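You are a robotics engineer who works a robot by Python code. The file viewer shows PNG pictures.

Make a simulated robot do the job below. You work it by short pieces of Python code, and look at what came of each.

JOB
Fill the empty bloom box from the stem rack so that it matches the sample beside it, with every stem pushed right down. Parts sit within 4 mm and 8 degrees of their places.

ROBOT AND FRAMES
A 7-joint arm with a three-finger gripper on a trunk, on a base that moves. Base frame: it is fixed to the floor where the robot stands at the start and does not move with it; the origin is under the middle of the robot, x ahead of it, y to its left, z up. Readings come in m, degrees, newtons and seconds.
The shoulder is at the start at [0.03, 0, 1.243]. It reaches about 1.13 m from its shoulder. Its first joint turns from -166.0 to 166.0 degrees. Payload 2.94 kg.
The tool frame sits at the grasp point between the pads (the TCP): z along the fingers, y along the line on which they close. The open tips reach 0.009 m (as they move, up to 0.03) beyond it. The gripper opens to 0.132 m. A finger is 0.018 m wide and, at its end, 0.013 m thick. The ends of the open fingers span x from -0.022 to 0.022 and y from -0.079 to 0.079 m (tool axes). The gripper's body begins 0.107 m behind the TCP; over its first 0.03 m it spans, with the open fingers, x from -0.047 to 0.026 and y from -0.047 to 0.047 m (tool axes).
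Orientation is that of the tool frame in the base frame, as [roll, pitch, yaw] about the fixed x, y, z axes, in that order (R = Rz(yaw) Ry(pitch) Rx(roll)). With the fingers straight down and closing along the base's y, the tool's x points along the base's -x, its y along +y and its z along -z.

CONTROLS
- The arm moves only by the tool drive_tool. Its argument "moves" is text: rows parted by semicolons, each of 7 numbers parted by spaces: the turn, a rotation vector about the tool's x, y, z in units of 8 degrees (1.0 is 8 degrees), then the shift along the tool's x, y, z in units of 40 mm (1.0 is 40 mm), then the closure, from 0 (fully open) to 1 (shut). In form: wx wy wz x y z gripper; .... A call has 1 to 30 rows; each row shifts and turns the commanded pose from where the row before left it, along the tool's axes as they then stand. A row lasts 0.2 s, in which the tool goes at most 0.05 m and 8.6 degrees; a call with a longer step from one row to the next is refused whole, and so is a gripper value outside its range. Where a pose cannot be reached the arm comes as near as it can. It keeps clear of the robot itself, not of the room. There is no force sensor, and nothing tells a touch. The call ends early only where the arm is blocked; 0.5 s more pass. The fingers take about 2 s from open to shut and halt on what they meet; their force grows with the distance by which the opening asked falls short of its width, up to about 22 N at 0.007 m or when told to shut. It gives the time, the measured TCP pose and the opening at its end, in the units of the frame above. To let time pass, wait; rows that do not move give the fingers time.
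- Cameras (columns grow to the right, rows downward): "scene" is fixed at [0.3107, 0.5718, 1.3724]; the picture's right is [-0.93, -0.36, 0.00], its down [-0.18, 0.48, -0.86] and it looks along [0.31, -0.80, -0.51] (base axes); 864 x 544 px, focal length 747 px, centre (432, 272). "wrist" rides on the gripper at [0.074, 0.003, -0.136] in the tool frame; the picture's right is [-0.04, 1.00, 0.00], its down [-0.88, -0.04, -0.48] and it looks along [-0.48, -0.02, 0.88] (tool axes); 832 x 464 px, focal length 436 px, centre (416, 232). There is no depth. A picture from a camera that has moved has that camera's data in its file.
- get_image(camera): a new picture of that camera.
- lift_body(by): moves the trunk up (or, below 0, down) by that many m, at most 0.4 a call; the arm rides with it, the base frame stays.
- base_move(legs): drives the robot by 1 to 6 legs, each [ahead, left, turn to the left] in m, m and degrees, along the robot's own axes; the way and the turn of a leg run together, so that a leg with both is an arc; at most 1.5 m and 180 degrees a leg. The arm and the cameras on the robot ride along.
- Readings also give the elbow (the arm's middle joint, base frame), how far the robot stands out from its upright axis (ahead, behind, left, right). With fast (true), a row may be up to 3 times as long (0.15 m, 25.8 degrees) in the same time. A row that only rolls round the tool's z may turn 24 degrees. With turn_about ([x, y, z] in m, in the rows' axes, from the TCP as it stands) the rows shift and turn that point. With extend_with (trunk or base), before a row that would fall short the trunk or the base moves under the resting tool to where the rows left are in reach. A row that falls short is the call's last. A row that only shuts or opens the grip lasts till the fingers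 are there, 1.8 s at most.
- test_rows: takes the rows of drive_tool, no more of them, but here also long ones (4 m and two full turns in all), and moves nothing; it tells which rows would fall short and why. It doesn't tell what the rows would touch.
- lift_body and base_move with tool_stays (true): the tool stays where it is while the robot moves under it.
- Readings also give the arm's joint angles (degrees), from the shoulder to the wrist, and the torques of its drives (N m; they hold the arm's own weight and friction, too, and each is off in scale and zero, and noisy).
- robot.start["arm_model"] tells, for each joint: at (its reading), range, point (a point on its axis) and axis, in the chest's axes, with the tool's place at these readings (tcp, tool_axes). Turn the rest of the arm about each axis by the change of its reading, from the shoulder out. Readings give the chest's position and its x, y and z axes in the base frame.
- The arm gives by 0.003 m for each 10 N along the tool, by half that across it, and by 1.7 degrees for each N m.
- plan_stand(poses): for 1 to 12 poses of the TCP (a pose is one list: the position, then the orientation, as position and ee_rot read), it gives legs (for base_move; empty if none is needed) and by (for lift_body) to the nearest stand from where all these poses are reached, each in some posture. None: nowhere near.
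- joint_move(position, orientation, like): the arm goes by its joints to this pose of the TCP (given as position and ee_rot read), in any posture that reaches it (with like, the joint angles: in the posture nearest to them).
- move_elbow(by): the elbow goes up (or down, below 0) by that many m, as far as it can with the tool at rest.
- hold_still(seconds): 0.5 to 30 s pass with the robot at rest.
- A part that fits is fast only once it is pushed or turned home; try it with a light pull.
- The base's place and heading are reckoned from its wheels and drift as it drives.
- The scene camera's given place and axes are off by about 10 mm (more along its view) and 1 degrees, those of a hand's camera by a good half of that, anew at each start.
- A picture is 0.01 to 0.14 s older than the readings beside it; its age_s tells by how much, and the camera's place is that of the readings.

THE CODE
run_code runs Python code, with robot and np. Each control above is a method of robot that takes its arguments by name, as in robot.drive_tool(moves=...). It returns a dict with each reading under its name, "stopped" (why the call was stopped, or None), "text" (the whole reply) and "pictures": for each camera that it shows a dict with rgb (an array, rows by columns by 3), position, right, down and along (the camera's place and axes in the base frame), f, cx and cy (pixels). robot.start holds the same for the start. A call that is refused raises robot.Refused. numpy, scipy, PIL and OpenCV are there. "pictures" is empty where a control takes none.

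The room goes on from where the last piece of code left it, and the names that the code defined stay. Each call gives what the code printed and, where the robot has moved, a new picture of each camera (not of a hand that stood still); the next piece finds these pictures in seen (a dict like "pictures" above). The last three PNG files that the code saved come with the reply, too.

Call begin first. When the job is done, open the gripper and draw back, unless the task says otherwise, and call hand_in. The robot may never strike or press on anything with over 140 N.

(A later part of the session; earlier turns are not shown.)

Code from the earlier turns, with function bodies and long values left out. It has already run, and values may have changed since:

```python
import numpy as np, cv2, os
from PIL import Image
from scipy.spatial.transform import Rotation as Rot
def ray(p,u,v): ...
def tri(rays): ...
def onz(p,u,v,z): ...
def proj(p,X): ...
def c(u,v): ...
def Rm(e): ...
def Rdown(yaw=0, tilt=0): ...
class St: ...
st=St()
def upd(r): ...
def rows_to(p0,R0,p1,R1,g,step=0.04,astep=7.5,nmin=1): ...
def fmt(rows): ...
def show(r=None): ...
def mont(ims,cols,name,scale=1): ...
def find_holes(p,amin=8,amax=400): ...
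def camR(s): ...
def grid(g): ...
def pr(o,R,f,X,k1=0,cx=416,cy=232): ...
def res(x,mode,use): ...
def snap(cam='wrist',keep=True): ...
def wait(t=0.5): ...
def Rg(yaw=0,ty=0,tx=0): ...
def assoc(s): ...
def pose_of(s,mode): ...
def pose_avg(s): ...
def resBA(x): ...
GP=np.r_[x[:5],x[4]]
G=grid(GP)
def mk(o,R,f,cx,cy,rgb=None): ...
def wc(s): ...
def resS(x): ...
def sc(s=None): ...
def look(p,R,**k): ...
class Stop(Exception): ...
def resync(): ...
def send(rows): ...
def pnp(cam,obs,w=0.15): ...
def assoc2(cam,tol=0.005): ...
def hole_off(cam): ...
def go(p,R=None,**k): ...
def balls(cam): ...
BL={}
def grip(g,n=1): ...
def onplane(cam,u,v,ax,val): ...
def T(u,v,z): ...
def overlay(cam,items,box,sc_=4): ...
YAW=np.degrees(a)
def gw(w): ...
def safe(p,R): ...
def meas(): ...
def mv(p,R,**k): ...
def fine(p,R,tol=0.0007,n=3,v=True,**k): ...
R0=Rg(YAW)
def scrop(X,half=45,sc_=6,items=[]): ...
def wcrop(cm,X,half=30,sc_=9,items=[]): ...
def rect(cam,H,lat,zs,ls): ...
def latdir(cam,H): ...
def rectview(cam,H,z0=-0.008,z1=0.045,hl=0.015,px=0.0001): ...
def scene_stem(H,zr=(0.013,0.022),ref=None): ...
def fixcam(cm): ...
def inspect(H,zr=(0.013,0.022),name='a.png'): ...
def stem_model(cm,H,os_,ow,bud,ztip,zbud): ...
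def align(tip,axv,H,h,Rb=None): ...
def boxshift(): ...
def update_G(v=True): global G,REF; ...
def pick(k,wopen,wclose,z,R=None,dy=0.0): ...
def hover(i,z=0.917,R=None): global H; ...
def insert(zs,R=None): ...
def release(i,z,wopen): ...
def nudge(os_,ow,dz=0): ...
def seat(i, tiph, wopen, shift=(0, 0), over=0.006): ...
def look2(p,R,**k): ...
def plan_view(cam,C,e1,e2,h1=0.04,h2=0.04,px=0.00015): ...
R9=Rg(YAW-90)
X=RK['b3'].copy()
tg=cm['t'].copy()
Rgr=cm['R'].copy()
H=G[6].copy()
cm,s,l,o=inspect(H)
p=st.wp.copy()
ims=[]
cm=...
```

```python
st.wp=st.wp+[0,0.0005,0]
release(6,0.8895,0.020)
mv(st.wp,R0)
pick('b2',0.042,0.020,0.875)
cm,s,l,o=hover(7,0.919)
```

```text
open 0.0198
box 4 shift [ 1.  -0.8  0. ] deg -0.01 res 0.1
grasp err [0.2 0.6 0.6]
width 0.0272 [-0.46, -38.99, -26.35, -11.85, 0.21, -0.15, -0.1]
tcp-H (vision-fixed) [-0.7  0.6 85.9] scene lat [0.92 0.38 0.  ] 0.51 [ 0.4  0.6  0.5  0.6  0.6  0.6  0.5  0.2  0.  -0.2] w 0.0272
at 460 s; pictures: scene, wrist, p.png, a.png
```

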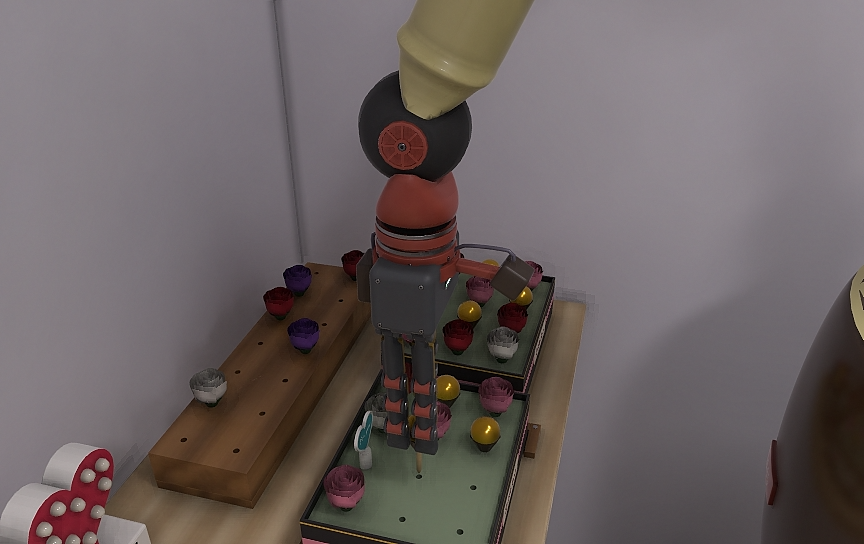

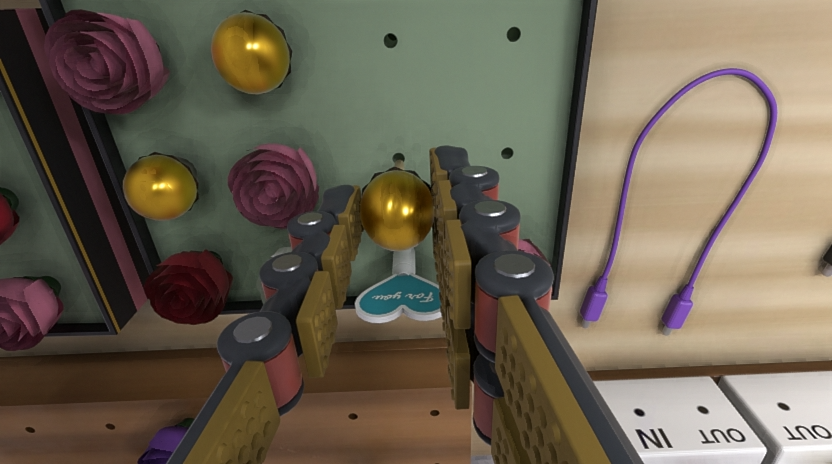

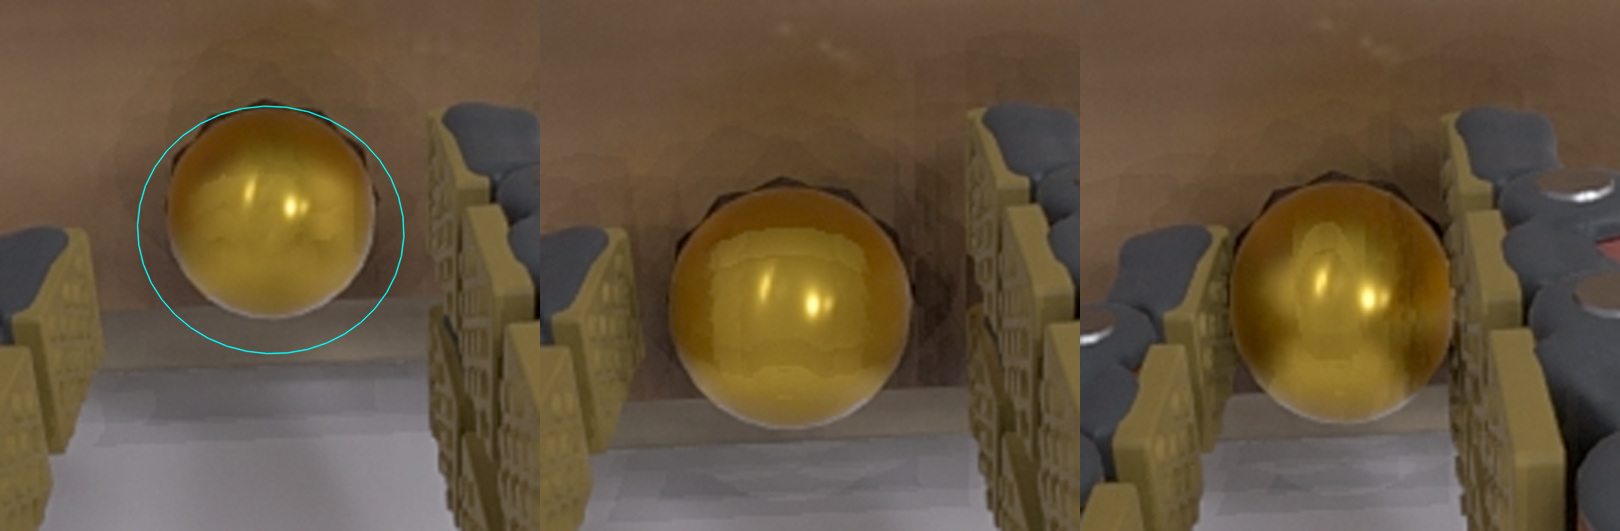

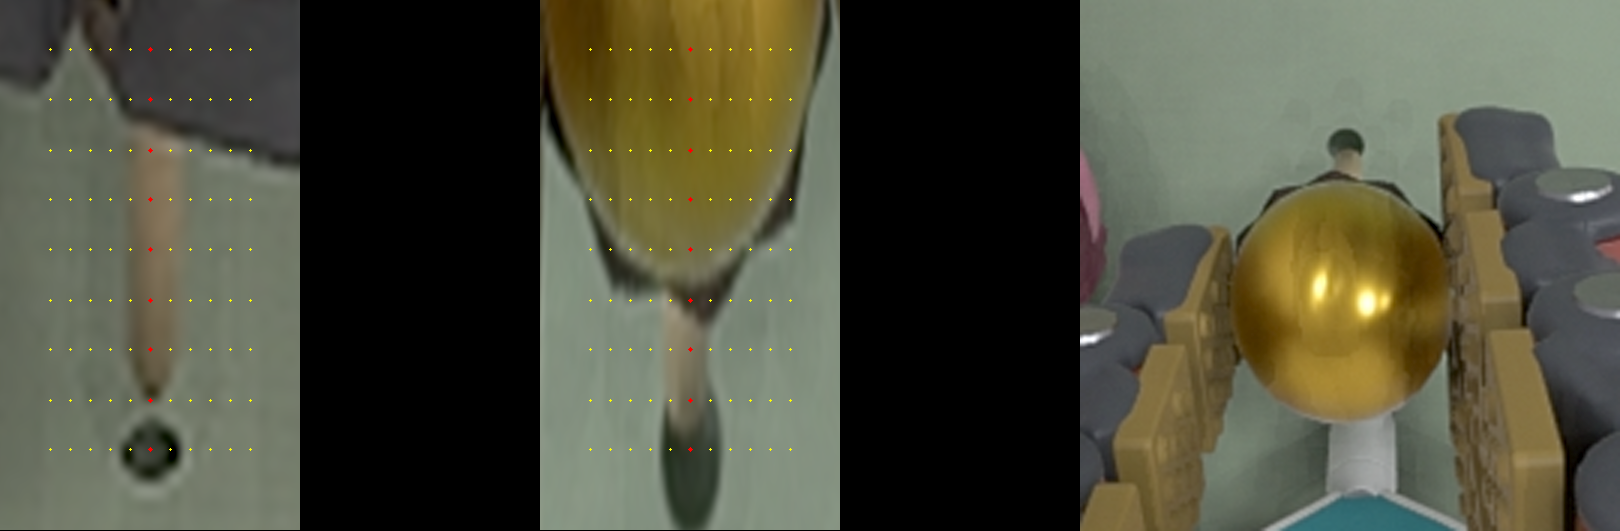

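```python
seat(7,0.0048,0.037,(0.5,-0.4),over=0.0052)
pick('b4',0.045,0.026,0.877)
cm,s,l,o=hover(8,0.921)
```

```text
z 0.9044 is 0.9033 [-0.1  1.3 -1. ] 0.0272 [-0.06, -24.63, -20.98, -7.91, 0.22, -0.25, -0.05]
 z 0.8894 is 0.8885 [-0.   0.4 -0.9] 0.0272 [0.34, -25.01, -20.68, -7.17, 0.04, -0.12, -0.11]
 z 0.8804 is 0.8812 [0.5 0.5 0.8] 0.0272 [1.16, -25.46, -20.93, -7.42, 0.12, -0.02, -0.1]
 z 0.8764 is 0.8759 [ 0.8  1.1 -0.5] 0.0272 [1.1, -23.74, -20.01, -7.83, 0.09, -0.49, -0.12]
 z 0.8734 is 0.8753 [1.4 0.5 1.9] 0.0267 [0.7, -22.22, -18.39, -7.07, -0.02, -0.9, -0.11]
 z 0.8717 is 0.8746 [1.4 0.3 3. ] 0.0267 [1.4, -22.17, -17.5, -6.68, -0.13, -0.8, -0.11]
expected seat 0.8774 reached 0.8746
open 0.0368
box 3 shift [0.9 0.9 0. ] deg -0.01 res 0.09
grasp err [0.3 0.7 0.3]
width 0.0352 [0.34, -39.15, -26.41, -11.97, 0.14, -0.07, -0.06]
tcp-H (vision-fixed) [ 1.   2.1 89.5] scene lat [0.96 0.29 0.  ] -0.19 [-0.2 -0.3 -0.3 -0.3 -0.3 -0.2 -0.1 -0.1 -0.1 -0. ] w 0.0352
at 494 s; pictures: scene, wrist, i.png, p.png, a.png
```

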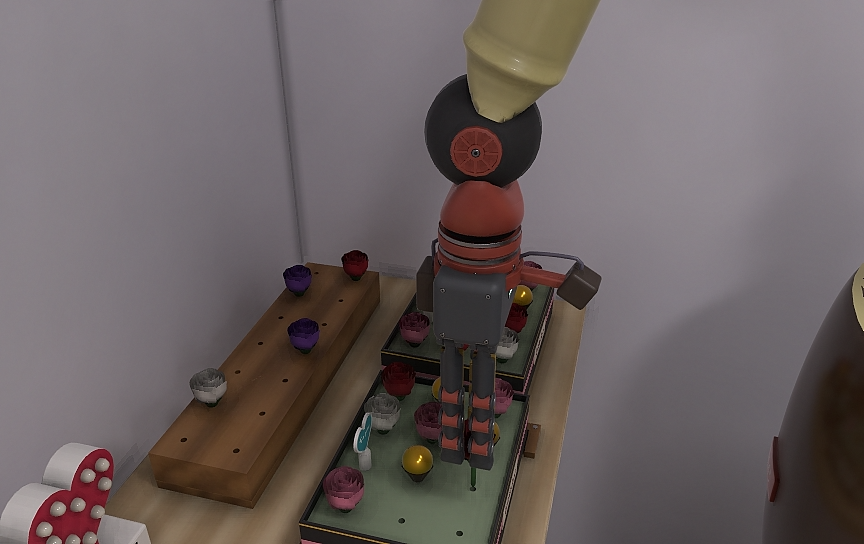

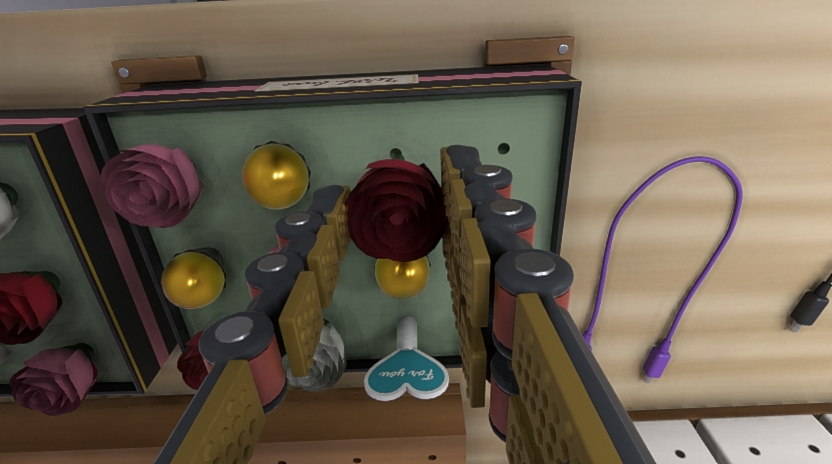

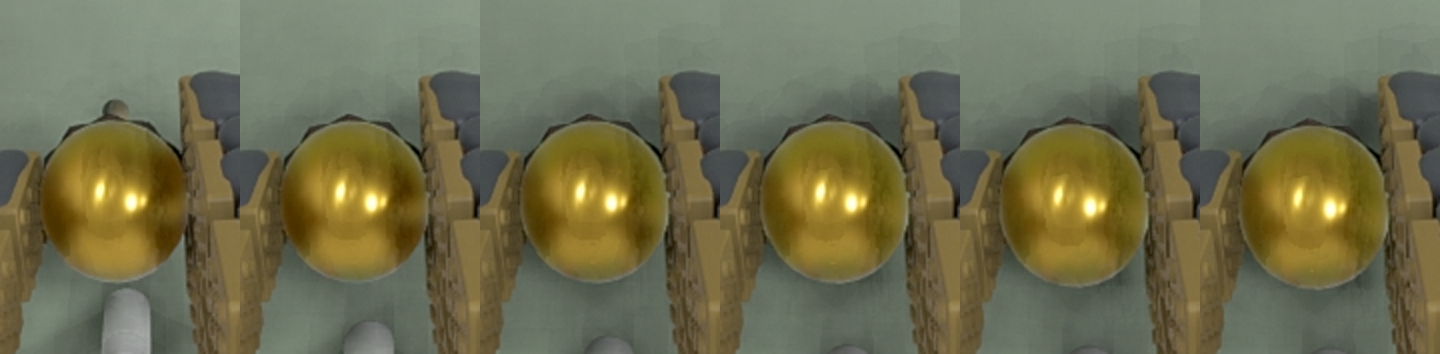

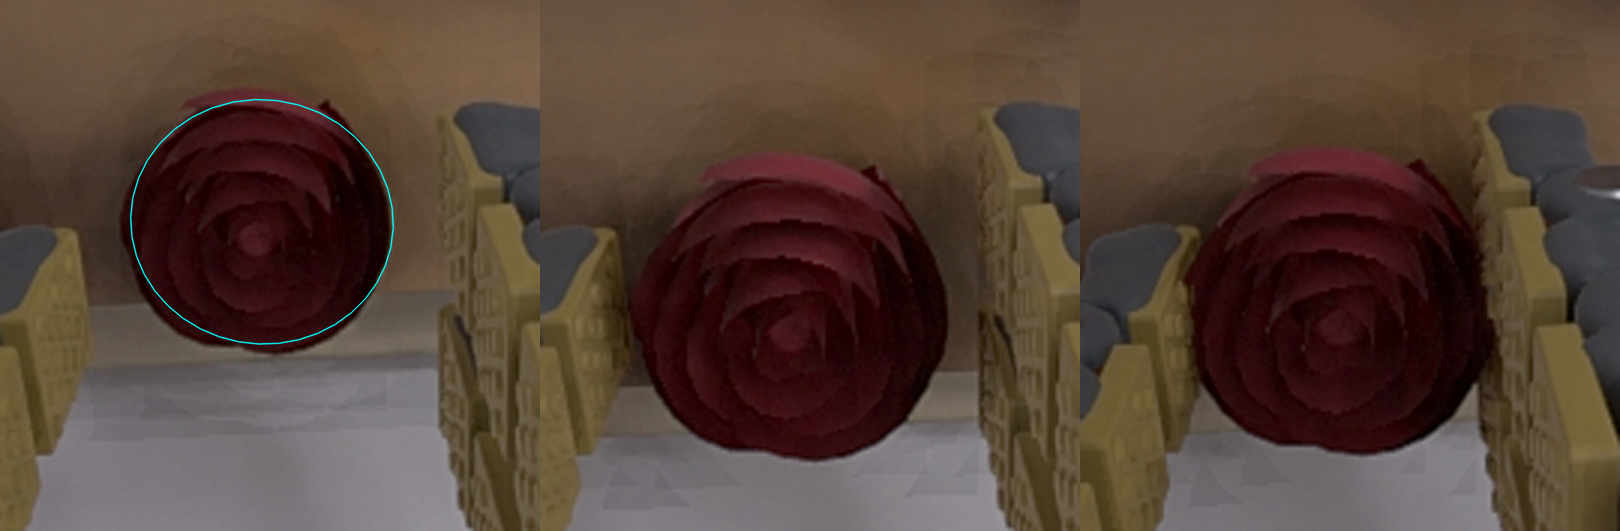

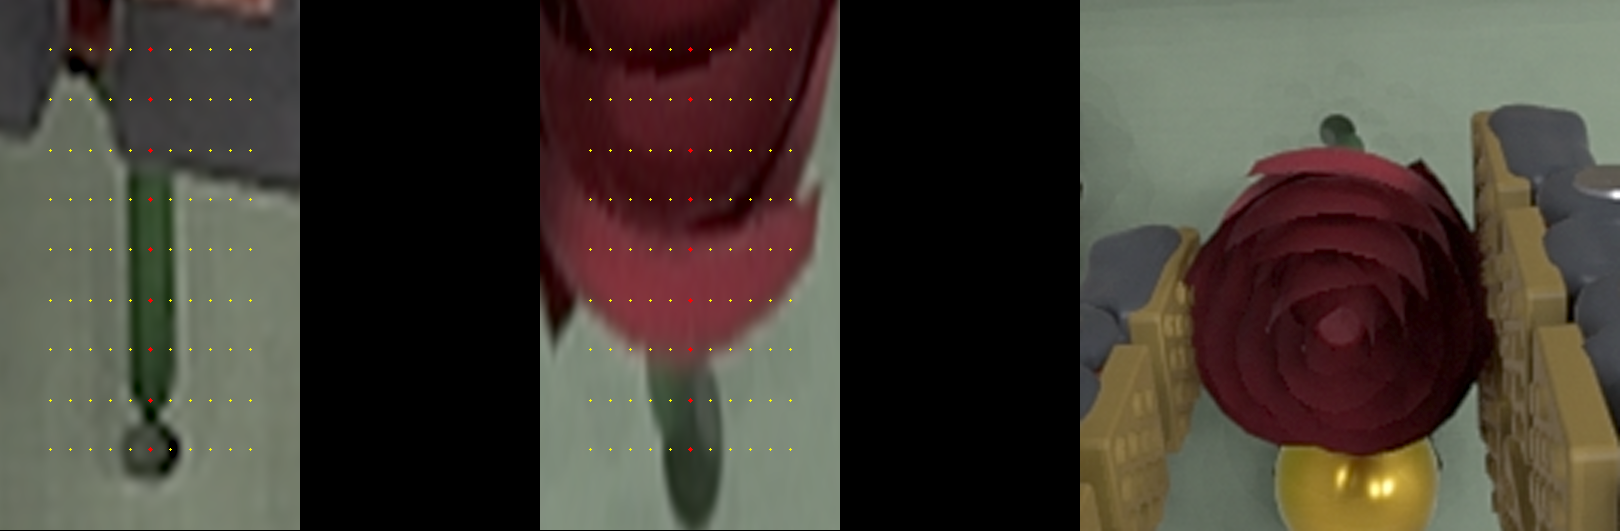

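```python
nudge(-0.1,2.1)
cm,s,l,o=inspect(H)
```

```text
nudge [ 0.8 -2.2]
tcp-H (vision-fixed) [ 1.7 -0.2 88.1] scene lat [0.96 0.29 0.  ] -0.42 [-0.4 -0.4 -0.4 -0.4 -0.4 -0.5 -0.5 -0.5 -0.5 -0.4] w 0.0352
at 495 s; pictures: scene, wrist, a.png
```

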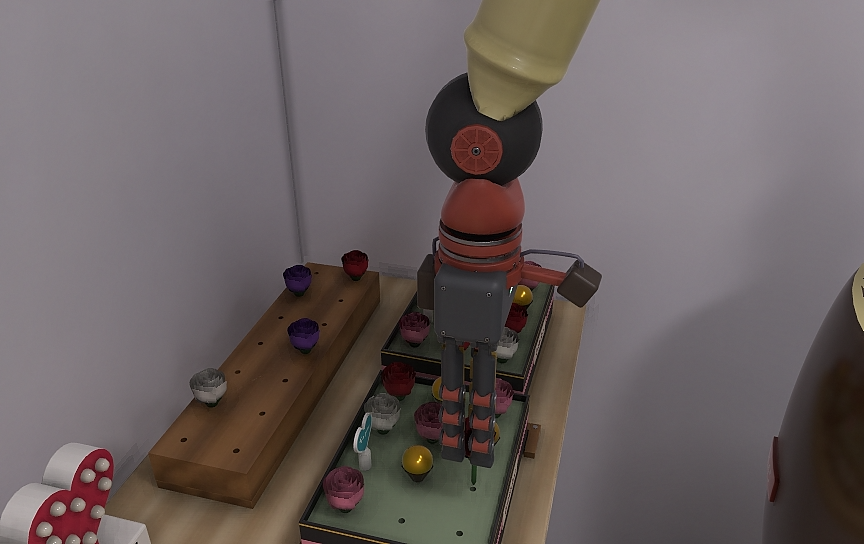

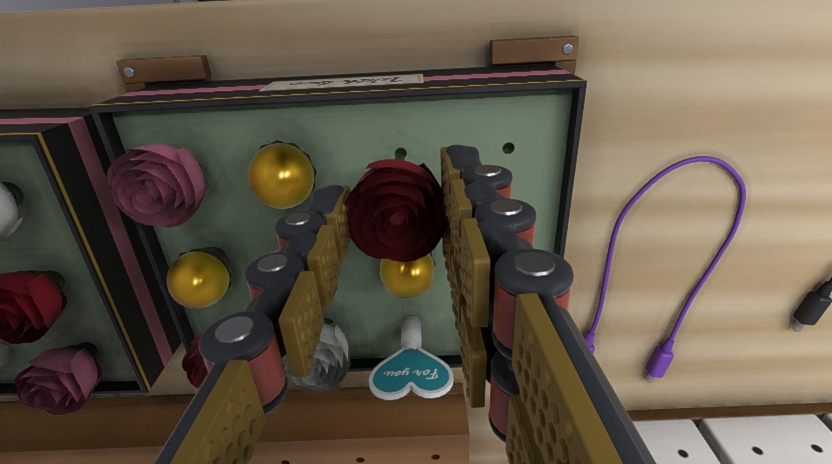

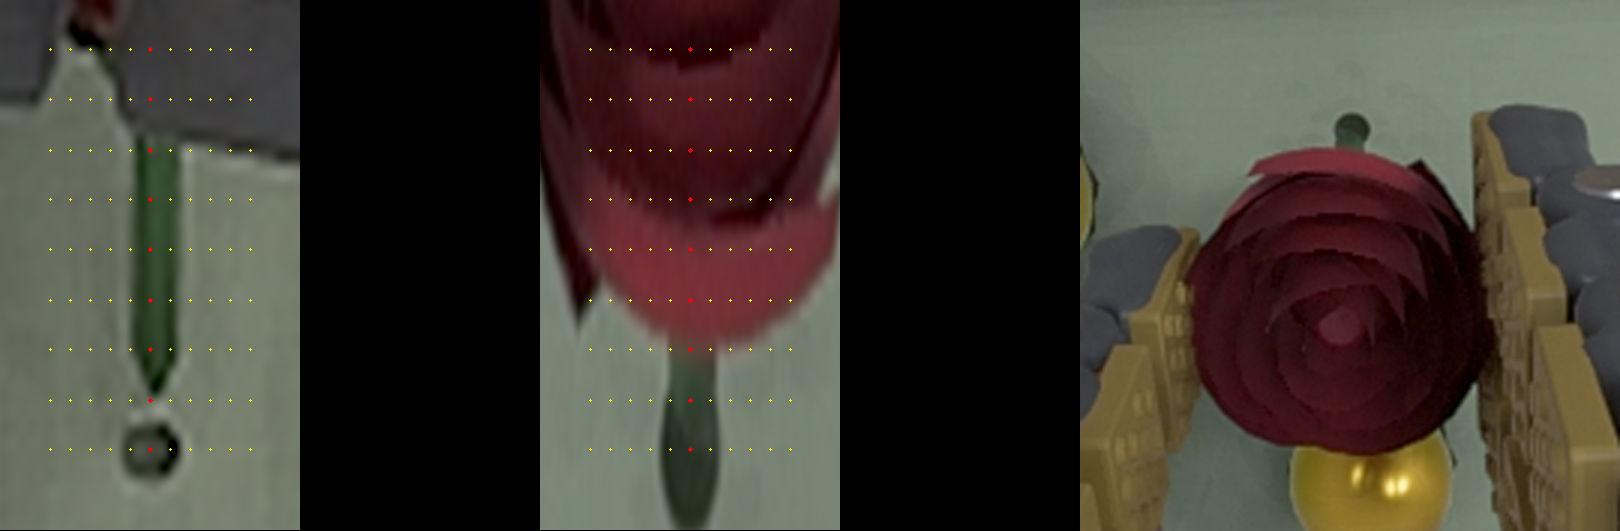

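```python
seat(8,0.0042,0.042,(0.3,0.1))
pick('f6',0.045,0.026,0.877)
cm,s,l,o=hover(10,0.921)
```

```text
z 0.9072 is 0.9077 [0.7 1.9 0.5] 0.0352 [0.36, -21.98, -19.79, -6.44, -0.01, -0.09, -0.08]
 z 0.8922 is 0.8927 [0.2 2.4 0.5] 0.0352 [0.38, -22.33, -19.25, -6.36, 0.22, -0.04, -0.14]
 z 0.8832 is 0.8831 [ 0.7  2.6 -0.1] 0.0352 [-0.59, -22.84, -18.72, -5.74, 0.17, -0.01, -0.11]
 z 0.8792 is 0.8793 [1.3 2.3 0.1] 0.0352 [1.44, -21.66, -18.77, -6.3, 0.06, -0.39, -0.13]
 z 0.8762 is 0.8793 [1.2 2.3 3.1] 0.0352 [0.25, -19.66, -17.47, -5.26, 0.12, -0.34, -0.11]
 z 0.8737 is 0.8793 [1.3 2.4 5.6] 0.0352 [-0.09, -17.36, -14.65, -5.47, 0.18, -0.73, -0.04]
expected seat 0.8802 reached 0.8793
open 0.0415
box 2 shift [0.8 1.  0. ] deg -0.01 res 0.01
grasp err [ 0.2  0.1 -0.6]
width 0.0346 [0.88, -38.72, -25.78, -11.97, 0.09, -0.06, -0.13]
tcp-H (vision-fixed) [ 2.1  1.7 88.3] scene lat [0.91 0.42 0.  ] 2.01 [1.9 1.9 2.  2.  2.  2.  2.  2.  2.  2. ] w 0.0346
at 532 s; pictures: scene, wrist, i.png, p.png, a.png
```

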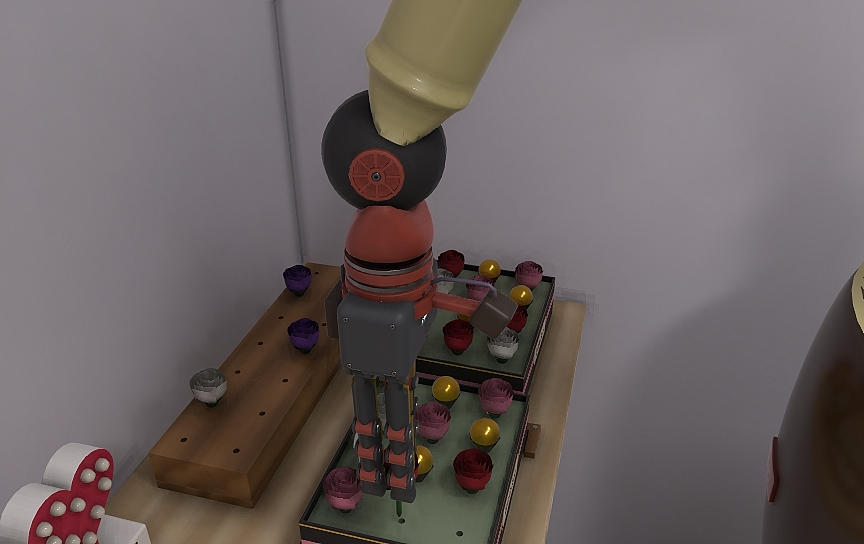

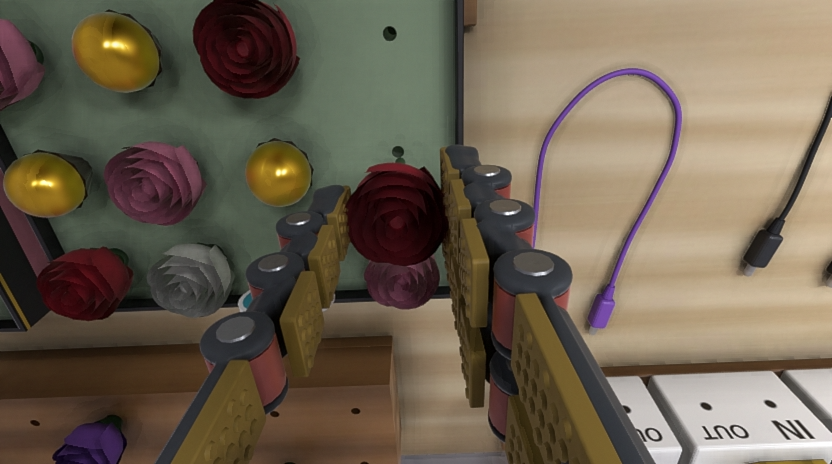

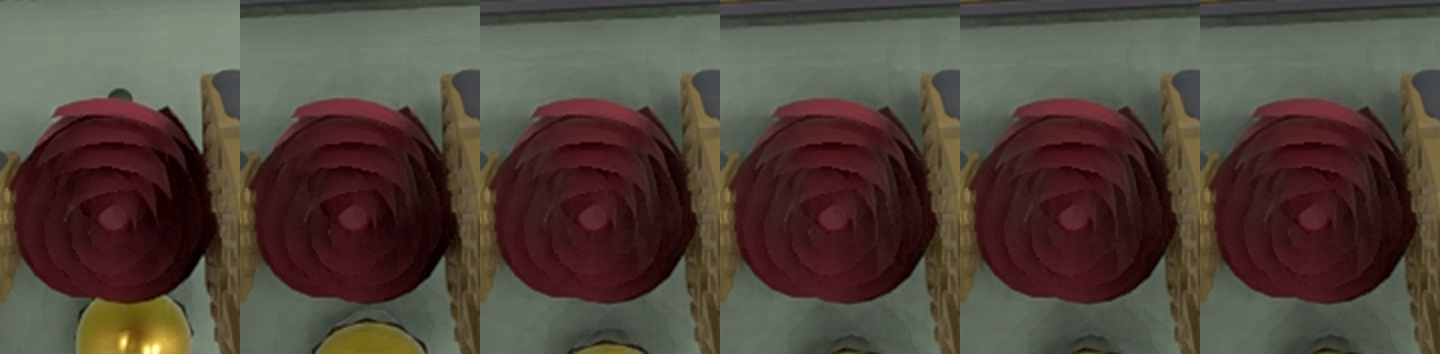

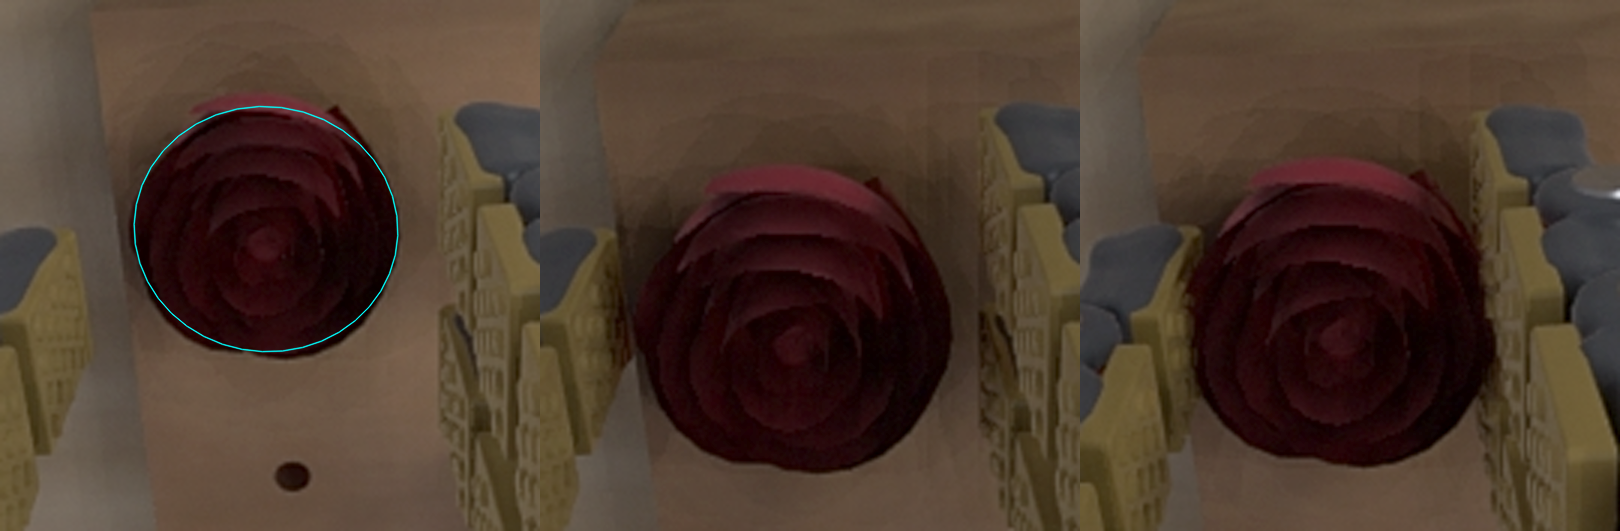

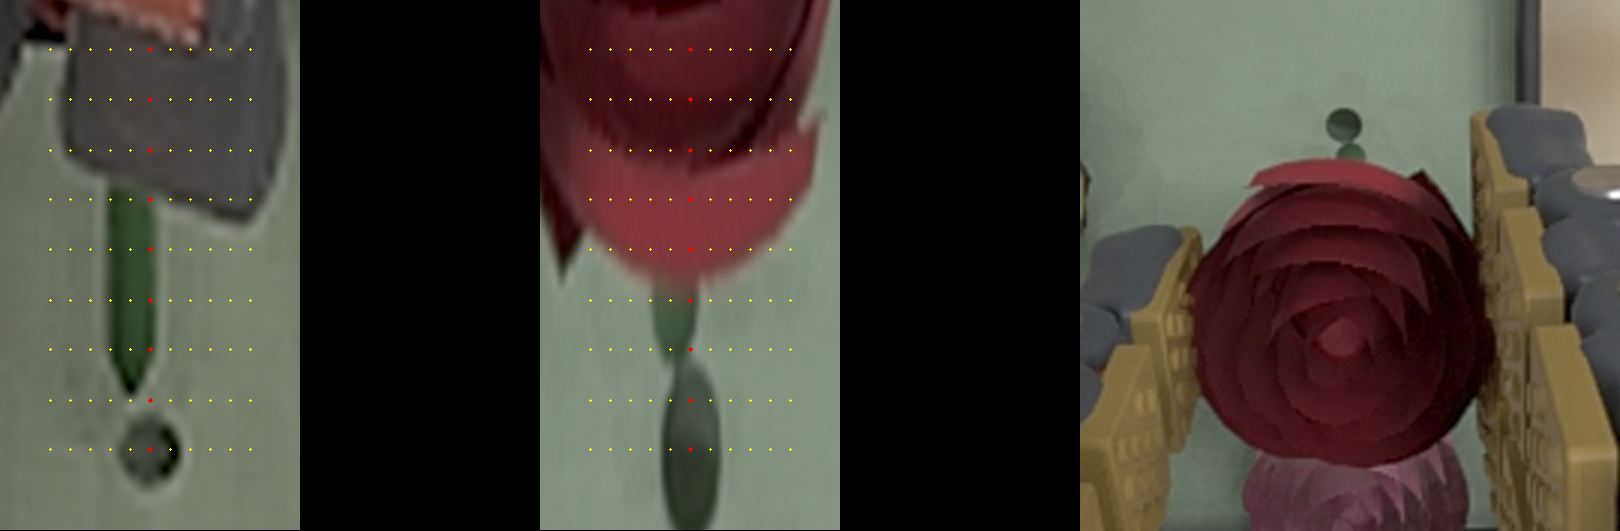

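```python
nudge(1.9,1.6)
cm,s,l,o=inspect(H)
```

```text
nudge [-1.4 -1.5]
tcp-H (vision-fixed) [ 0.2  0.6 88.7] scene lat [0.91 0.42 0.  ] -0.32 [-0.3 -0.3 -0.3 -0.3 -0.3 -0.3 -0.3 -0.3 -0.4 -0.4] w 0.0346
at 534 s; pictures: scene, wrist, a.png
```

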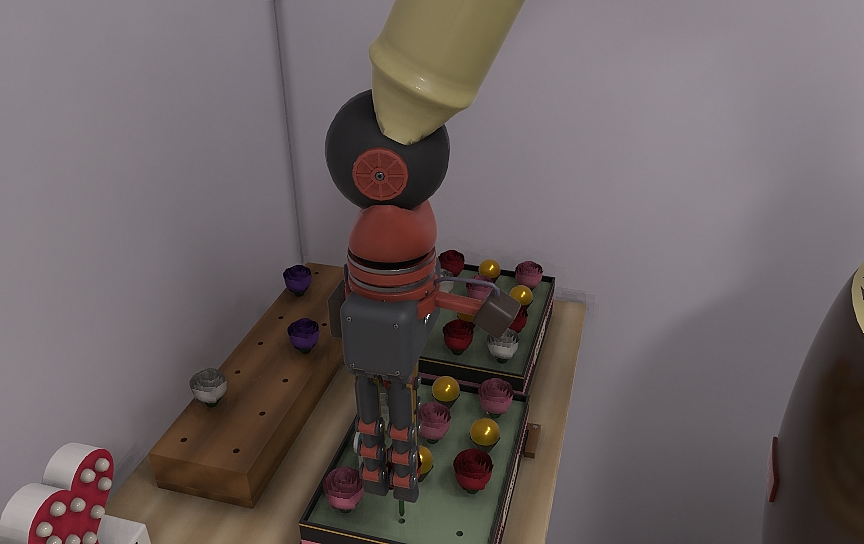

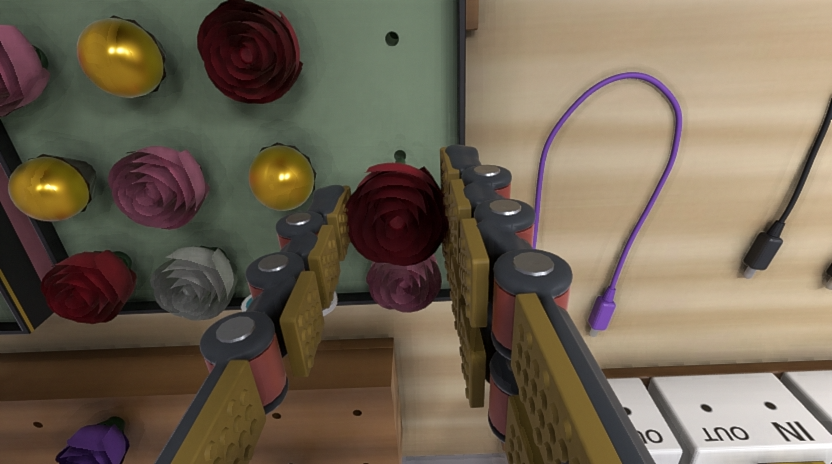

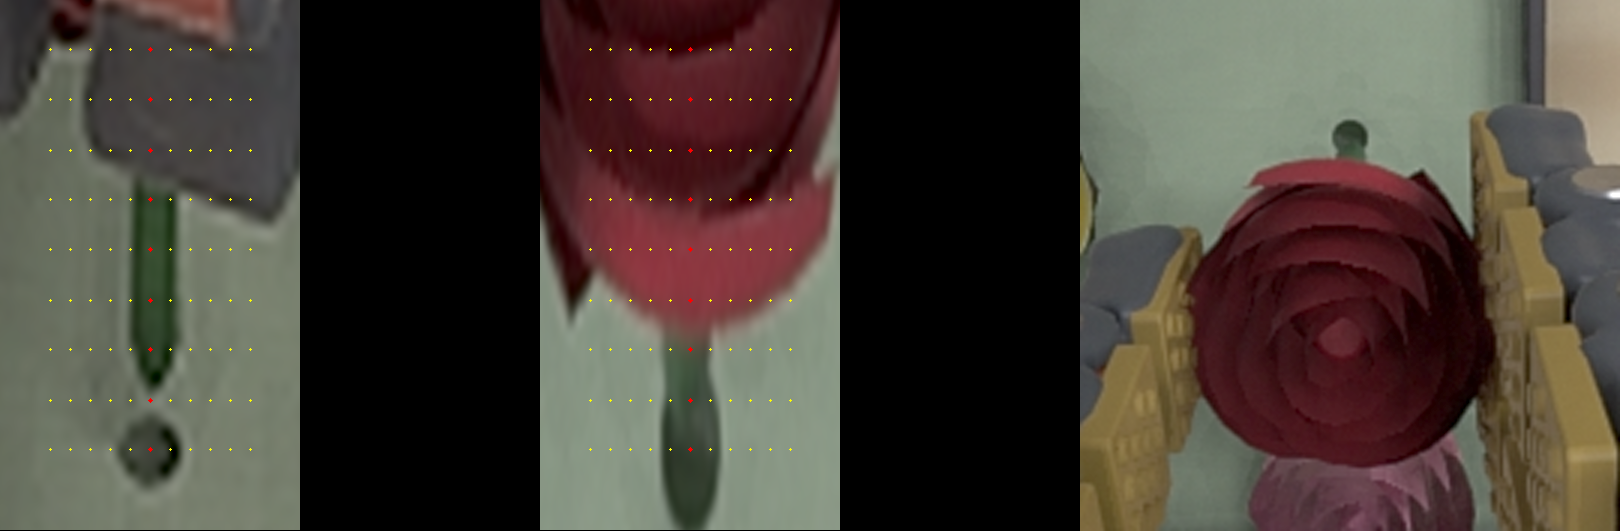

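```python
seat(10,0.0057,0.042,(0.3,-0.2))
pick('b1',0.045,0.026,0.878)
cm,s,l,o=hover(11,0.922)
```

```text
z 0.9063 is 0.9069 [1.3 2.8 0.6] 0.0346 [-1.11, -24.95, -21.97, -9.33, 0.39, -0.26, -0.15]
 z 0.8913 is 0.8913 [1.4 2.2 0. ] 0.0346 [0.69, -25.46, -20.85, -7.41, 0.06, -0.05, -0.15]
 z 0.8823 is 0.8829 [2.3 1.8 0.6] 0.0346 [0.77, -26.18, -20.58, -7.62, 0.1, -0.06, -0.15]
 z 0.8783 is 0.8793 [ 3.2 -0.2  1. ] 0.0346 [1.17, -25.86, -20.84, -7.23, 0.08, -0.06, -0.12]
 z 0.8753 is 0.8783 [1.8 2.1 3. ] 0.0346 [-0.53, -23.56, -18.88, -7.09, 0.23, -0.3, -0.11]
 z 0.8728 is 0.8783 [1.9 2.3 5.5] 0.0346 [-0.75, -19.97, -17.07, -6.14, 0.33, -0.88, -0.07]
expected seat 0.8793 reached 0.8783
open 0.0426
box 1 shift [0.9 1.  0. ] deg -0.01 res 0.0
grasp err [-0.2  0.8  0.2]
width 0.0346 [-0.54, -38.57, -26.28, -12.02, 0.44, -0.18, -0.01]
tcp-H (vision-fixed) [-0.1  2.1 88.6] scene lat [0.95 0.31 0.  ] -0.47 [-0.5 -0.5 -0.5 -0.5 -0.5 -0.5 -0.4 -0.4 -0.4 -0.5] w 0.0346
at 569 s; pictures: scene, wrist, i.png, p.png, a.png
```

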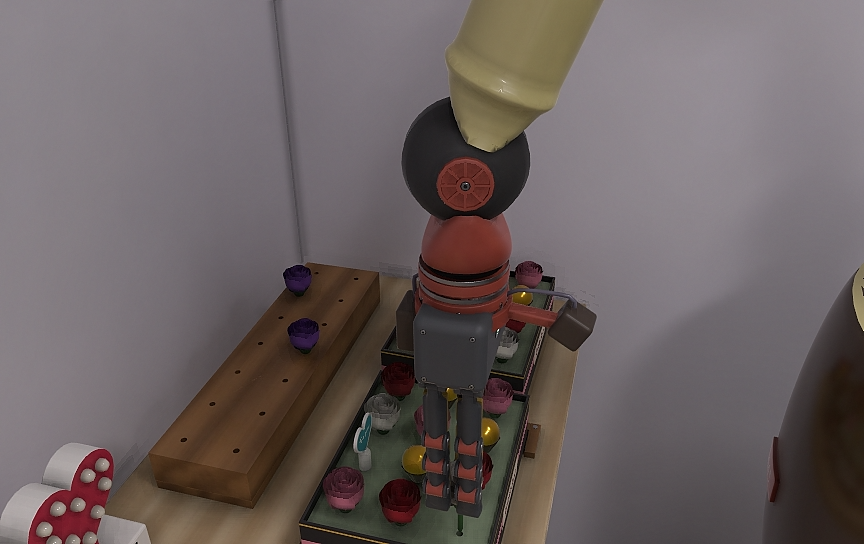

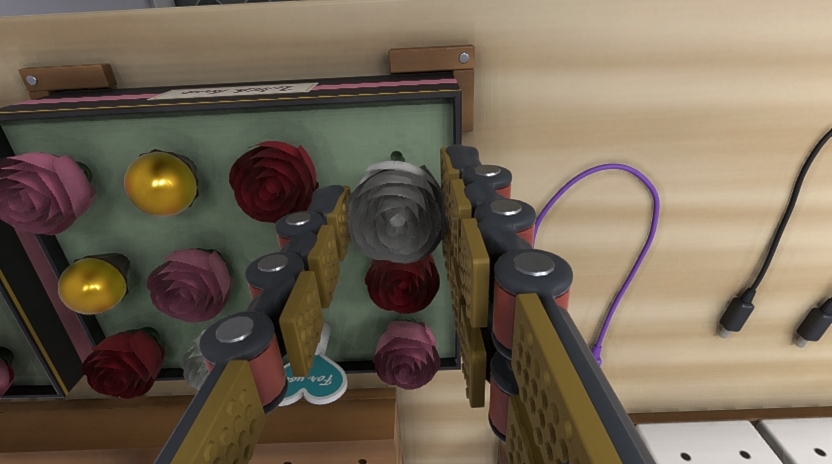

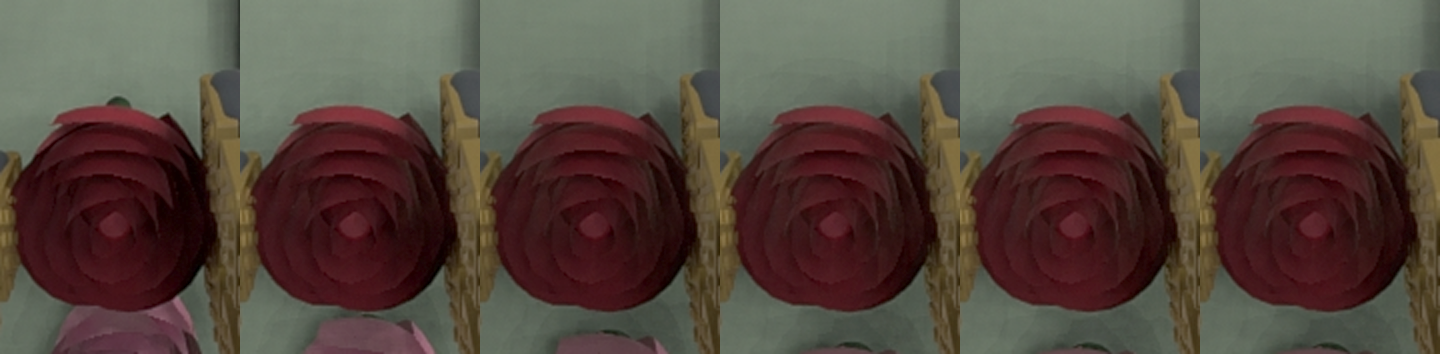

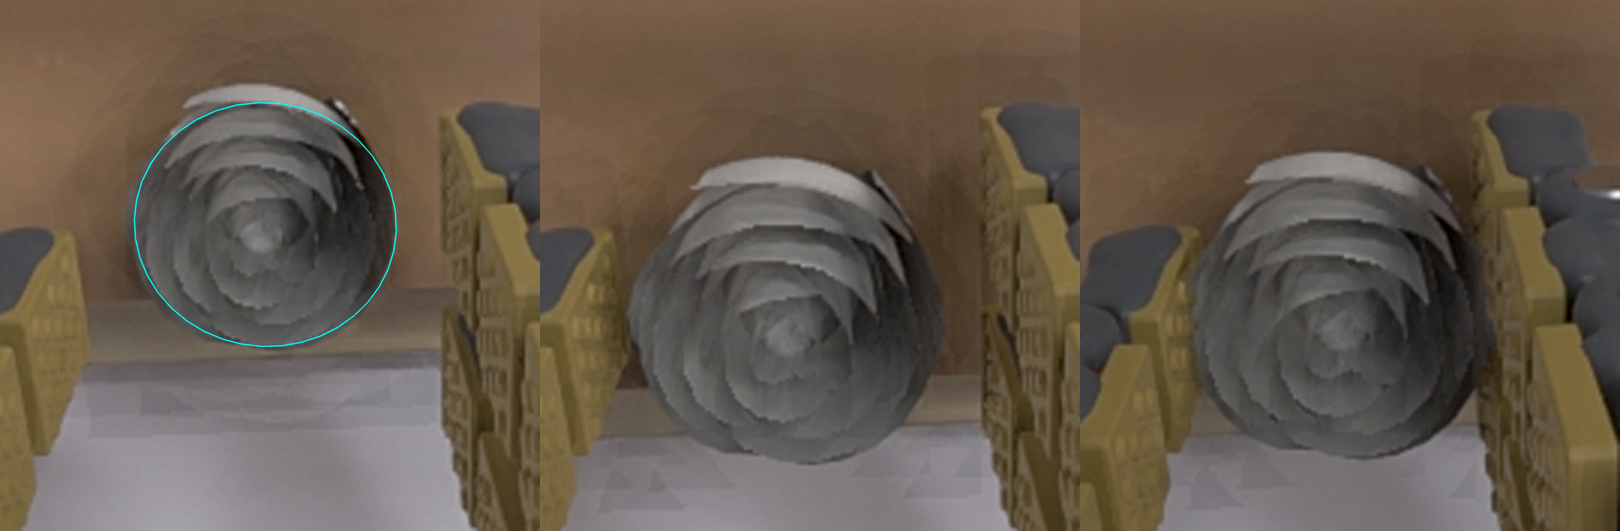

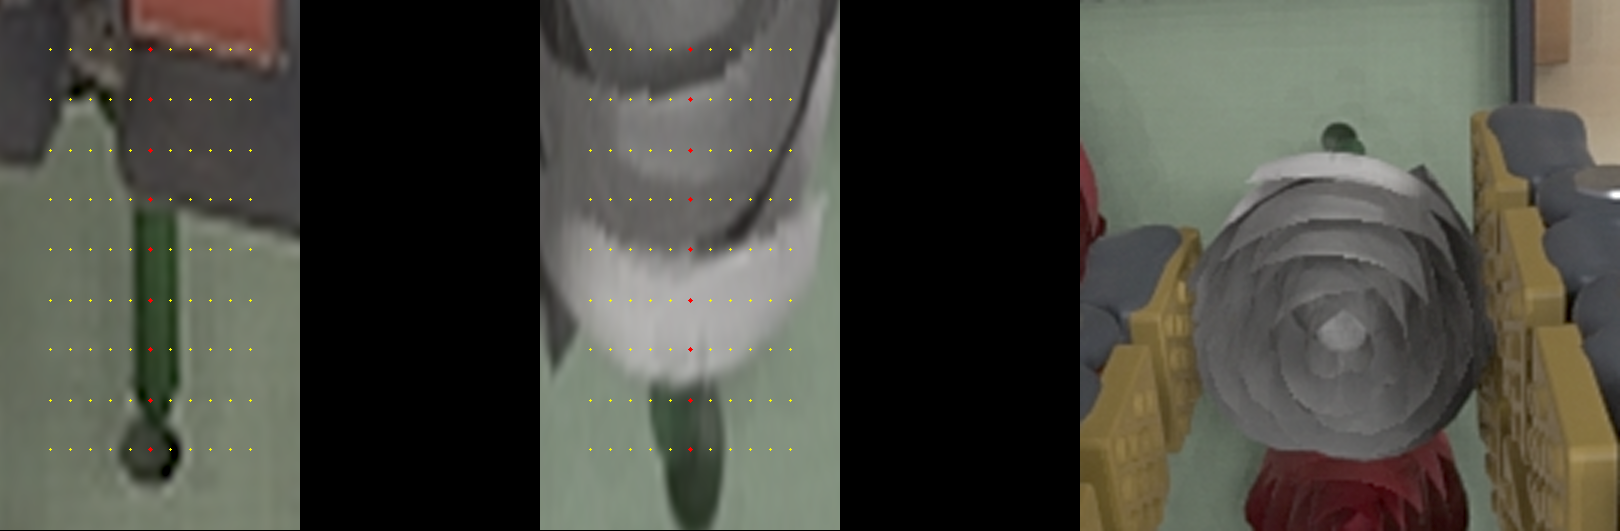

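```python
nudge(-0.6,2.0)
cm,s,l,o=inspect(H)
```

```text
nudge [ 1.3 -2.1]
tcp-H (vision-fixed) [ 0.4  0.6 91.5] scene lat [0.95 0.31 0.  ] 0.38 [0.3 0.3 0.3 0.4 0.4 0.4 0.4 0.4 0.4 0.4] w 0.0346
at 570 s; pictures: scene, wrist, a.png
```

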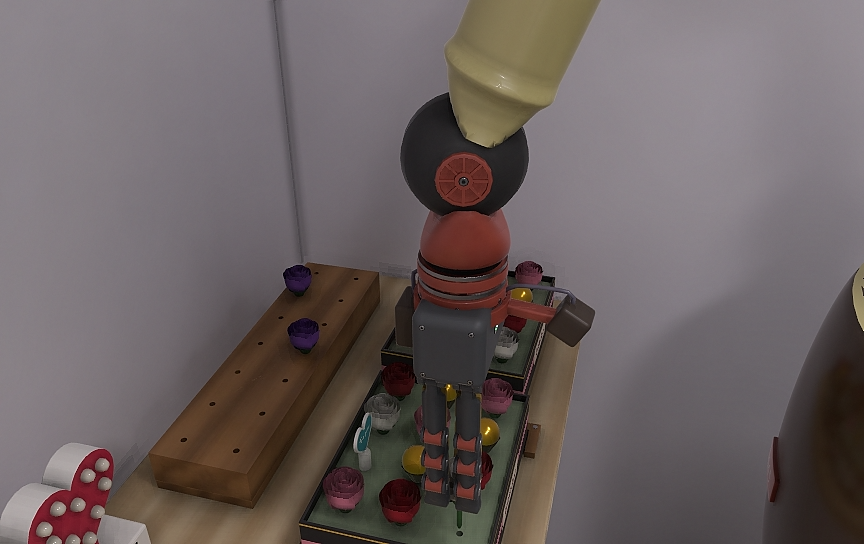

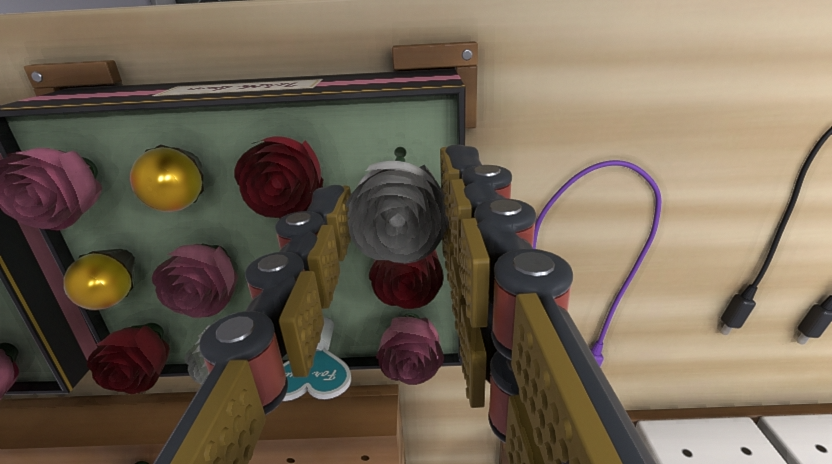

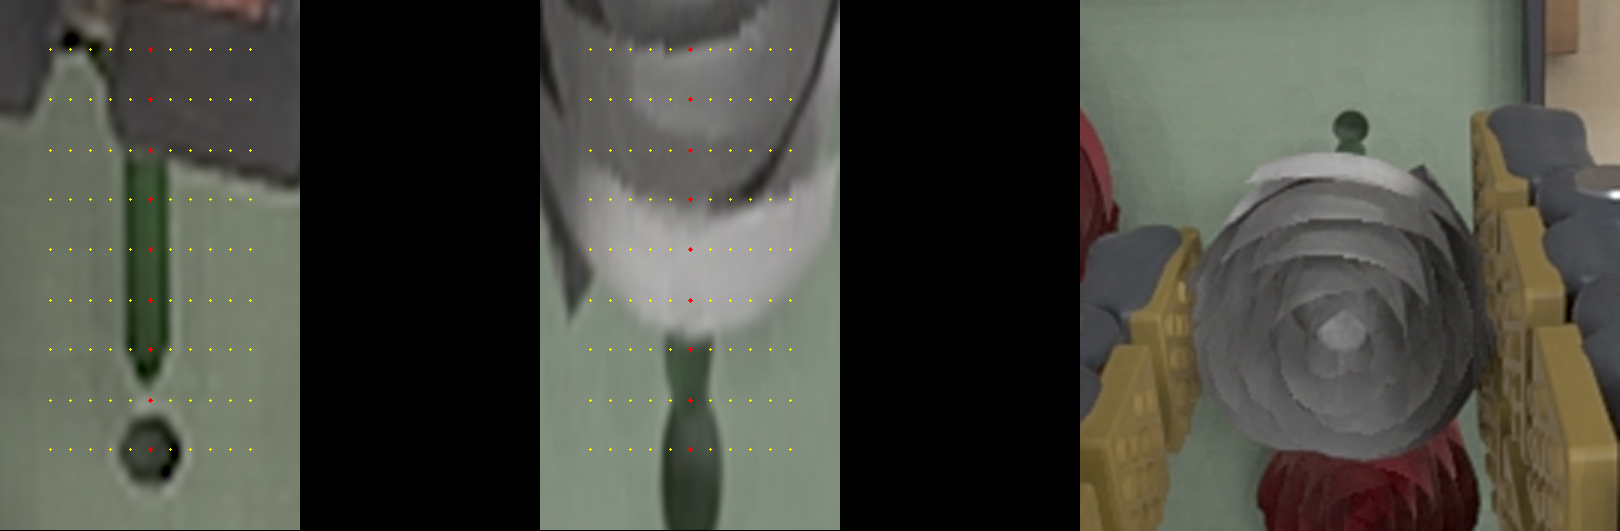

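```python
seat(11,0.0065,0.041,(0,-0.3))
Gs=grid([0,0,0.8313,np.radians(3.8),GP[4],GP[4]]); off=((BL['s3']-Gs[7])+(BL['s2']-Gs[5]))/2; off[2]=0; Gs=Gs+off
print('sample centre',Gs.mean(0),BL['s3']-Gs[7],BL['s2']-Gs[5])
CMP={}
mv([0.47,0.06,1.0],R0,g=0.0)
for nm,GG,yw in [('new',G,YAW),('sam',Gs,3.8)]:
    C0=GG.mean(0);u=np.array([np.cos(np.radians(yw)),np.sin(np.radians(yw)),0])
    for j,(du,dz,t) in enumerate([(-0.01,0.15,0),(-0.085,0.105,-25)]):
        p=C0+du*u+[0,0,dz]
        mv([p[0],p[1],0.99],Rg(yw,t),step=0.03)
        CMP[nm,j]=fine(p,Rg(yw,t),v=False,step=0.02,n=2)
        mv([p[0],p[1],0.99],Rg(yw,t),step=0.03)
mont([CMP[k]['rgb'][::-1,::-1] for k in [('new',0),('sam',0),('new',1),('sam',1)]],2,'a.png')
```

```text
z 0.9083 is 0.9082 [ 1.3  2.1 -0. ] 0.0346 [0.77, -22.38, -20.03, -7.65, 0.17, 0.0, -0.12]
 z 0.8933 is 0.8928 [-0.6  2.8 -0.5] 0.0346 [1.31, -22.31, -19.95, -6.76, 0.05, -0.09, -0.06]
 z 0.8843 is 0.8842 [ 0.   2.2 -0. ] 0.0346 [0.28, -23.16, -19.85, -6.44, 0.14, -0.13, -0.07]
 z 0.8803 is 0.8803 [0.3 0.4 0.1] 0.0346 [0.41, -23.42, -19.32, -5.79, -0.02, 0.02, -0.09]
 z 0.8773 is 0.8803 [-0.9  1.9  3. ] 0.0346 [1.62, -20.49, -17.36, -4.8, 0.0, -0.31, -0.21]
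 z 0.8748 is 0.8805 [0.1 2.1 5.8] 0.0346 [1.39, -17.41, -16.01, -6.1, -0.14, -1.13, -0.09]
expected seat 0.8813 reached 0.8805
open 0.0406
sample centre [ 0.5495 -0.1948  0.8313] [-0.0003 -0.      0.0236] [0.0003 0.     0.0236]
at 613 s; pictures: scene, wrist, i.png, a.png
```

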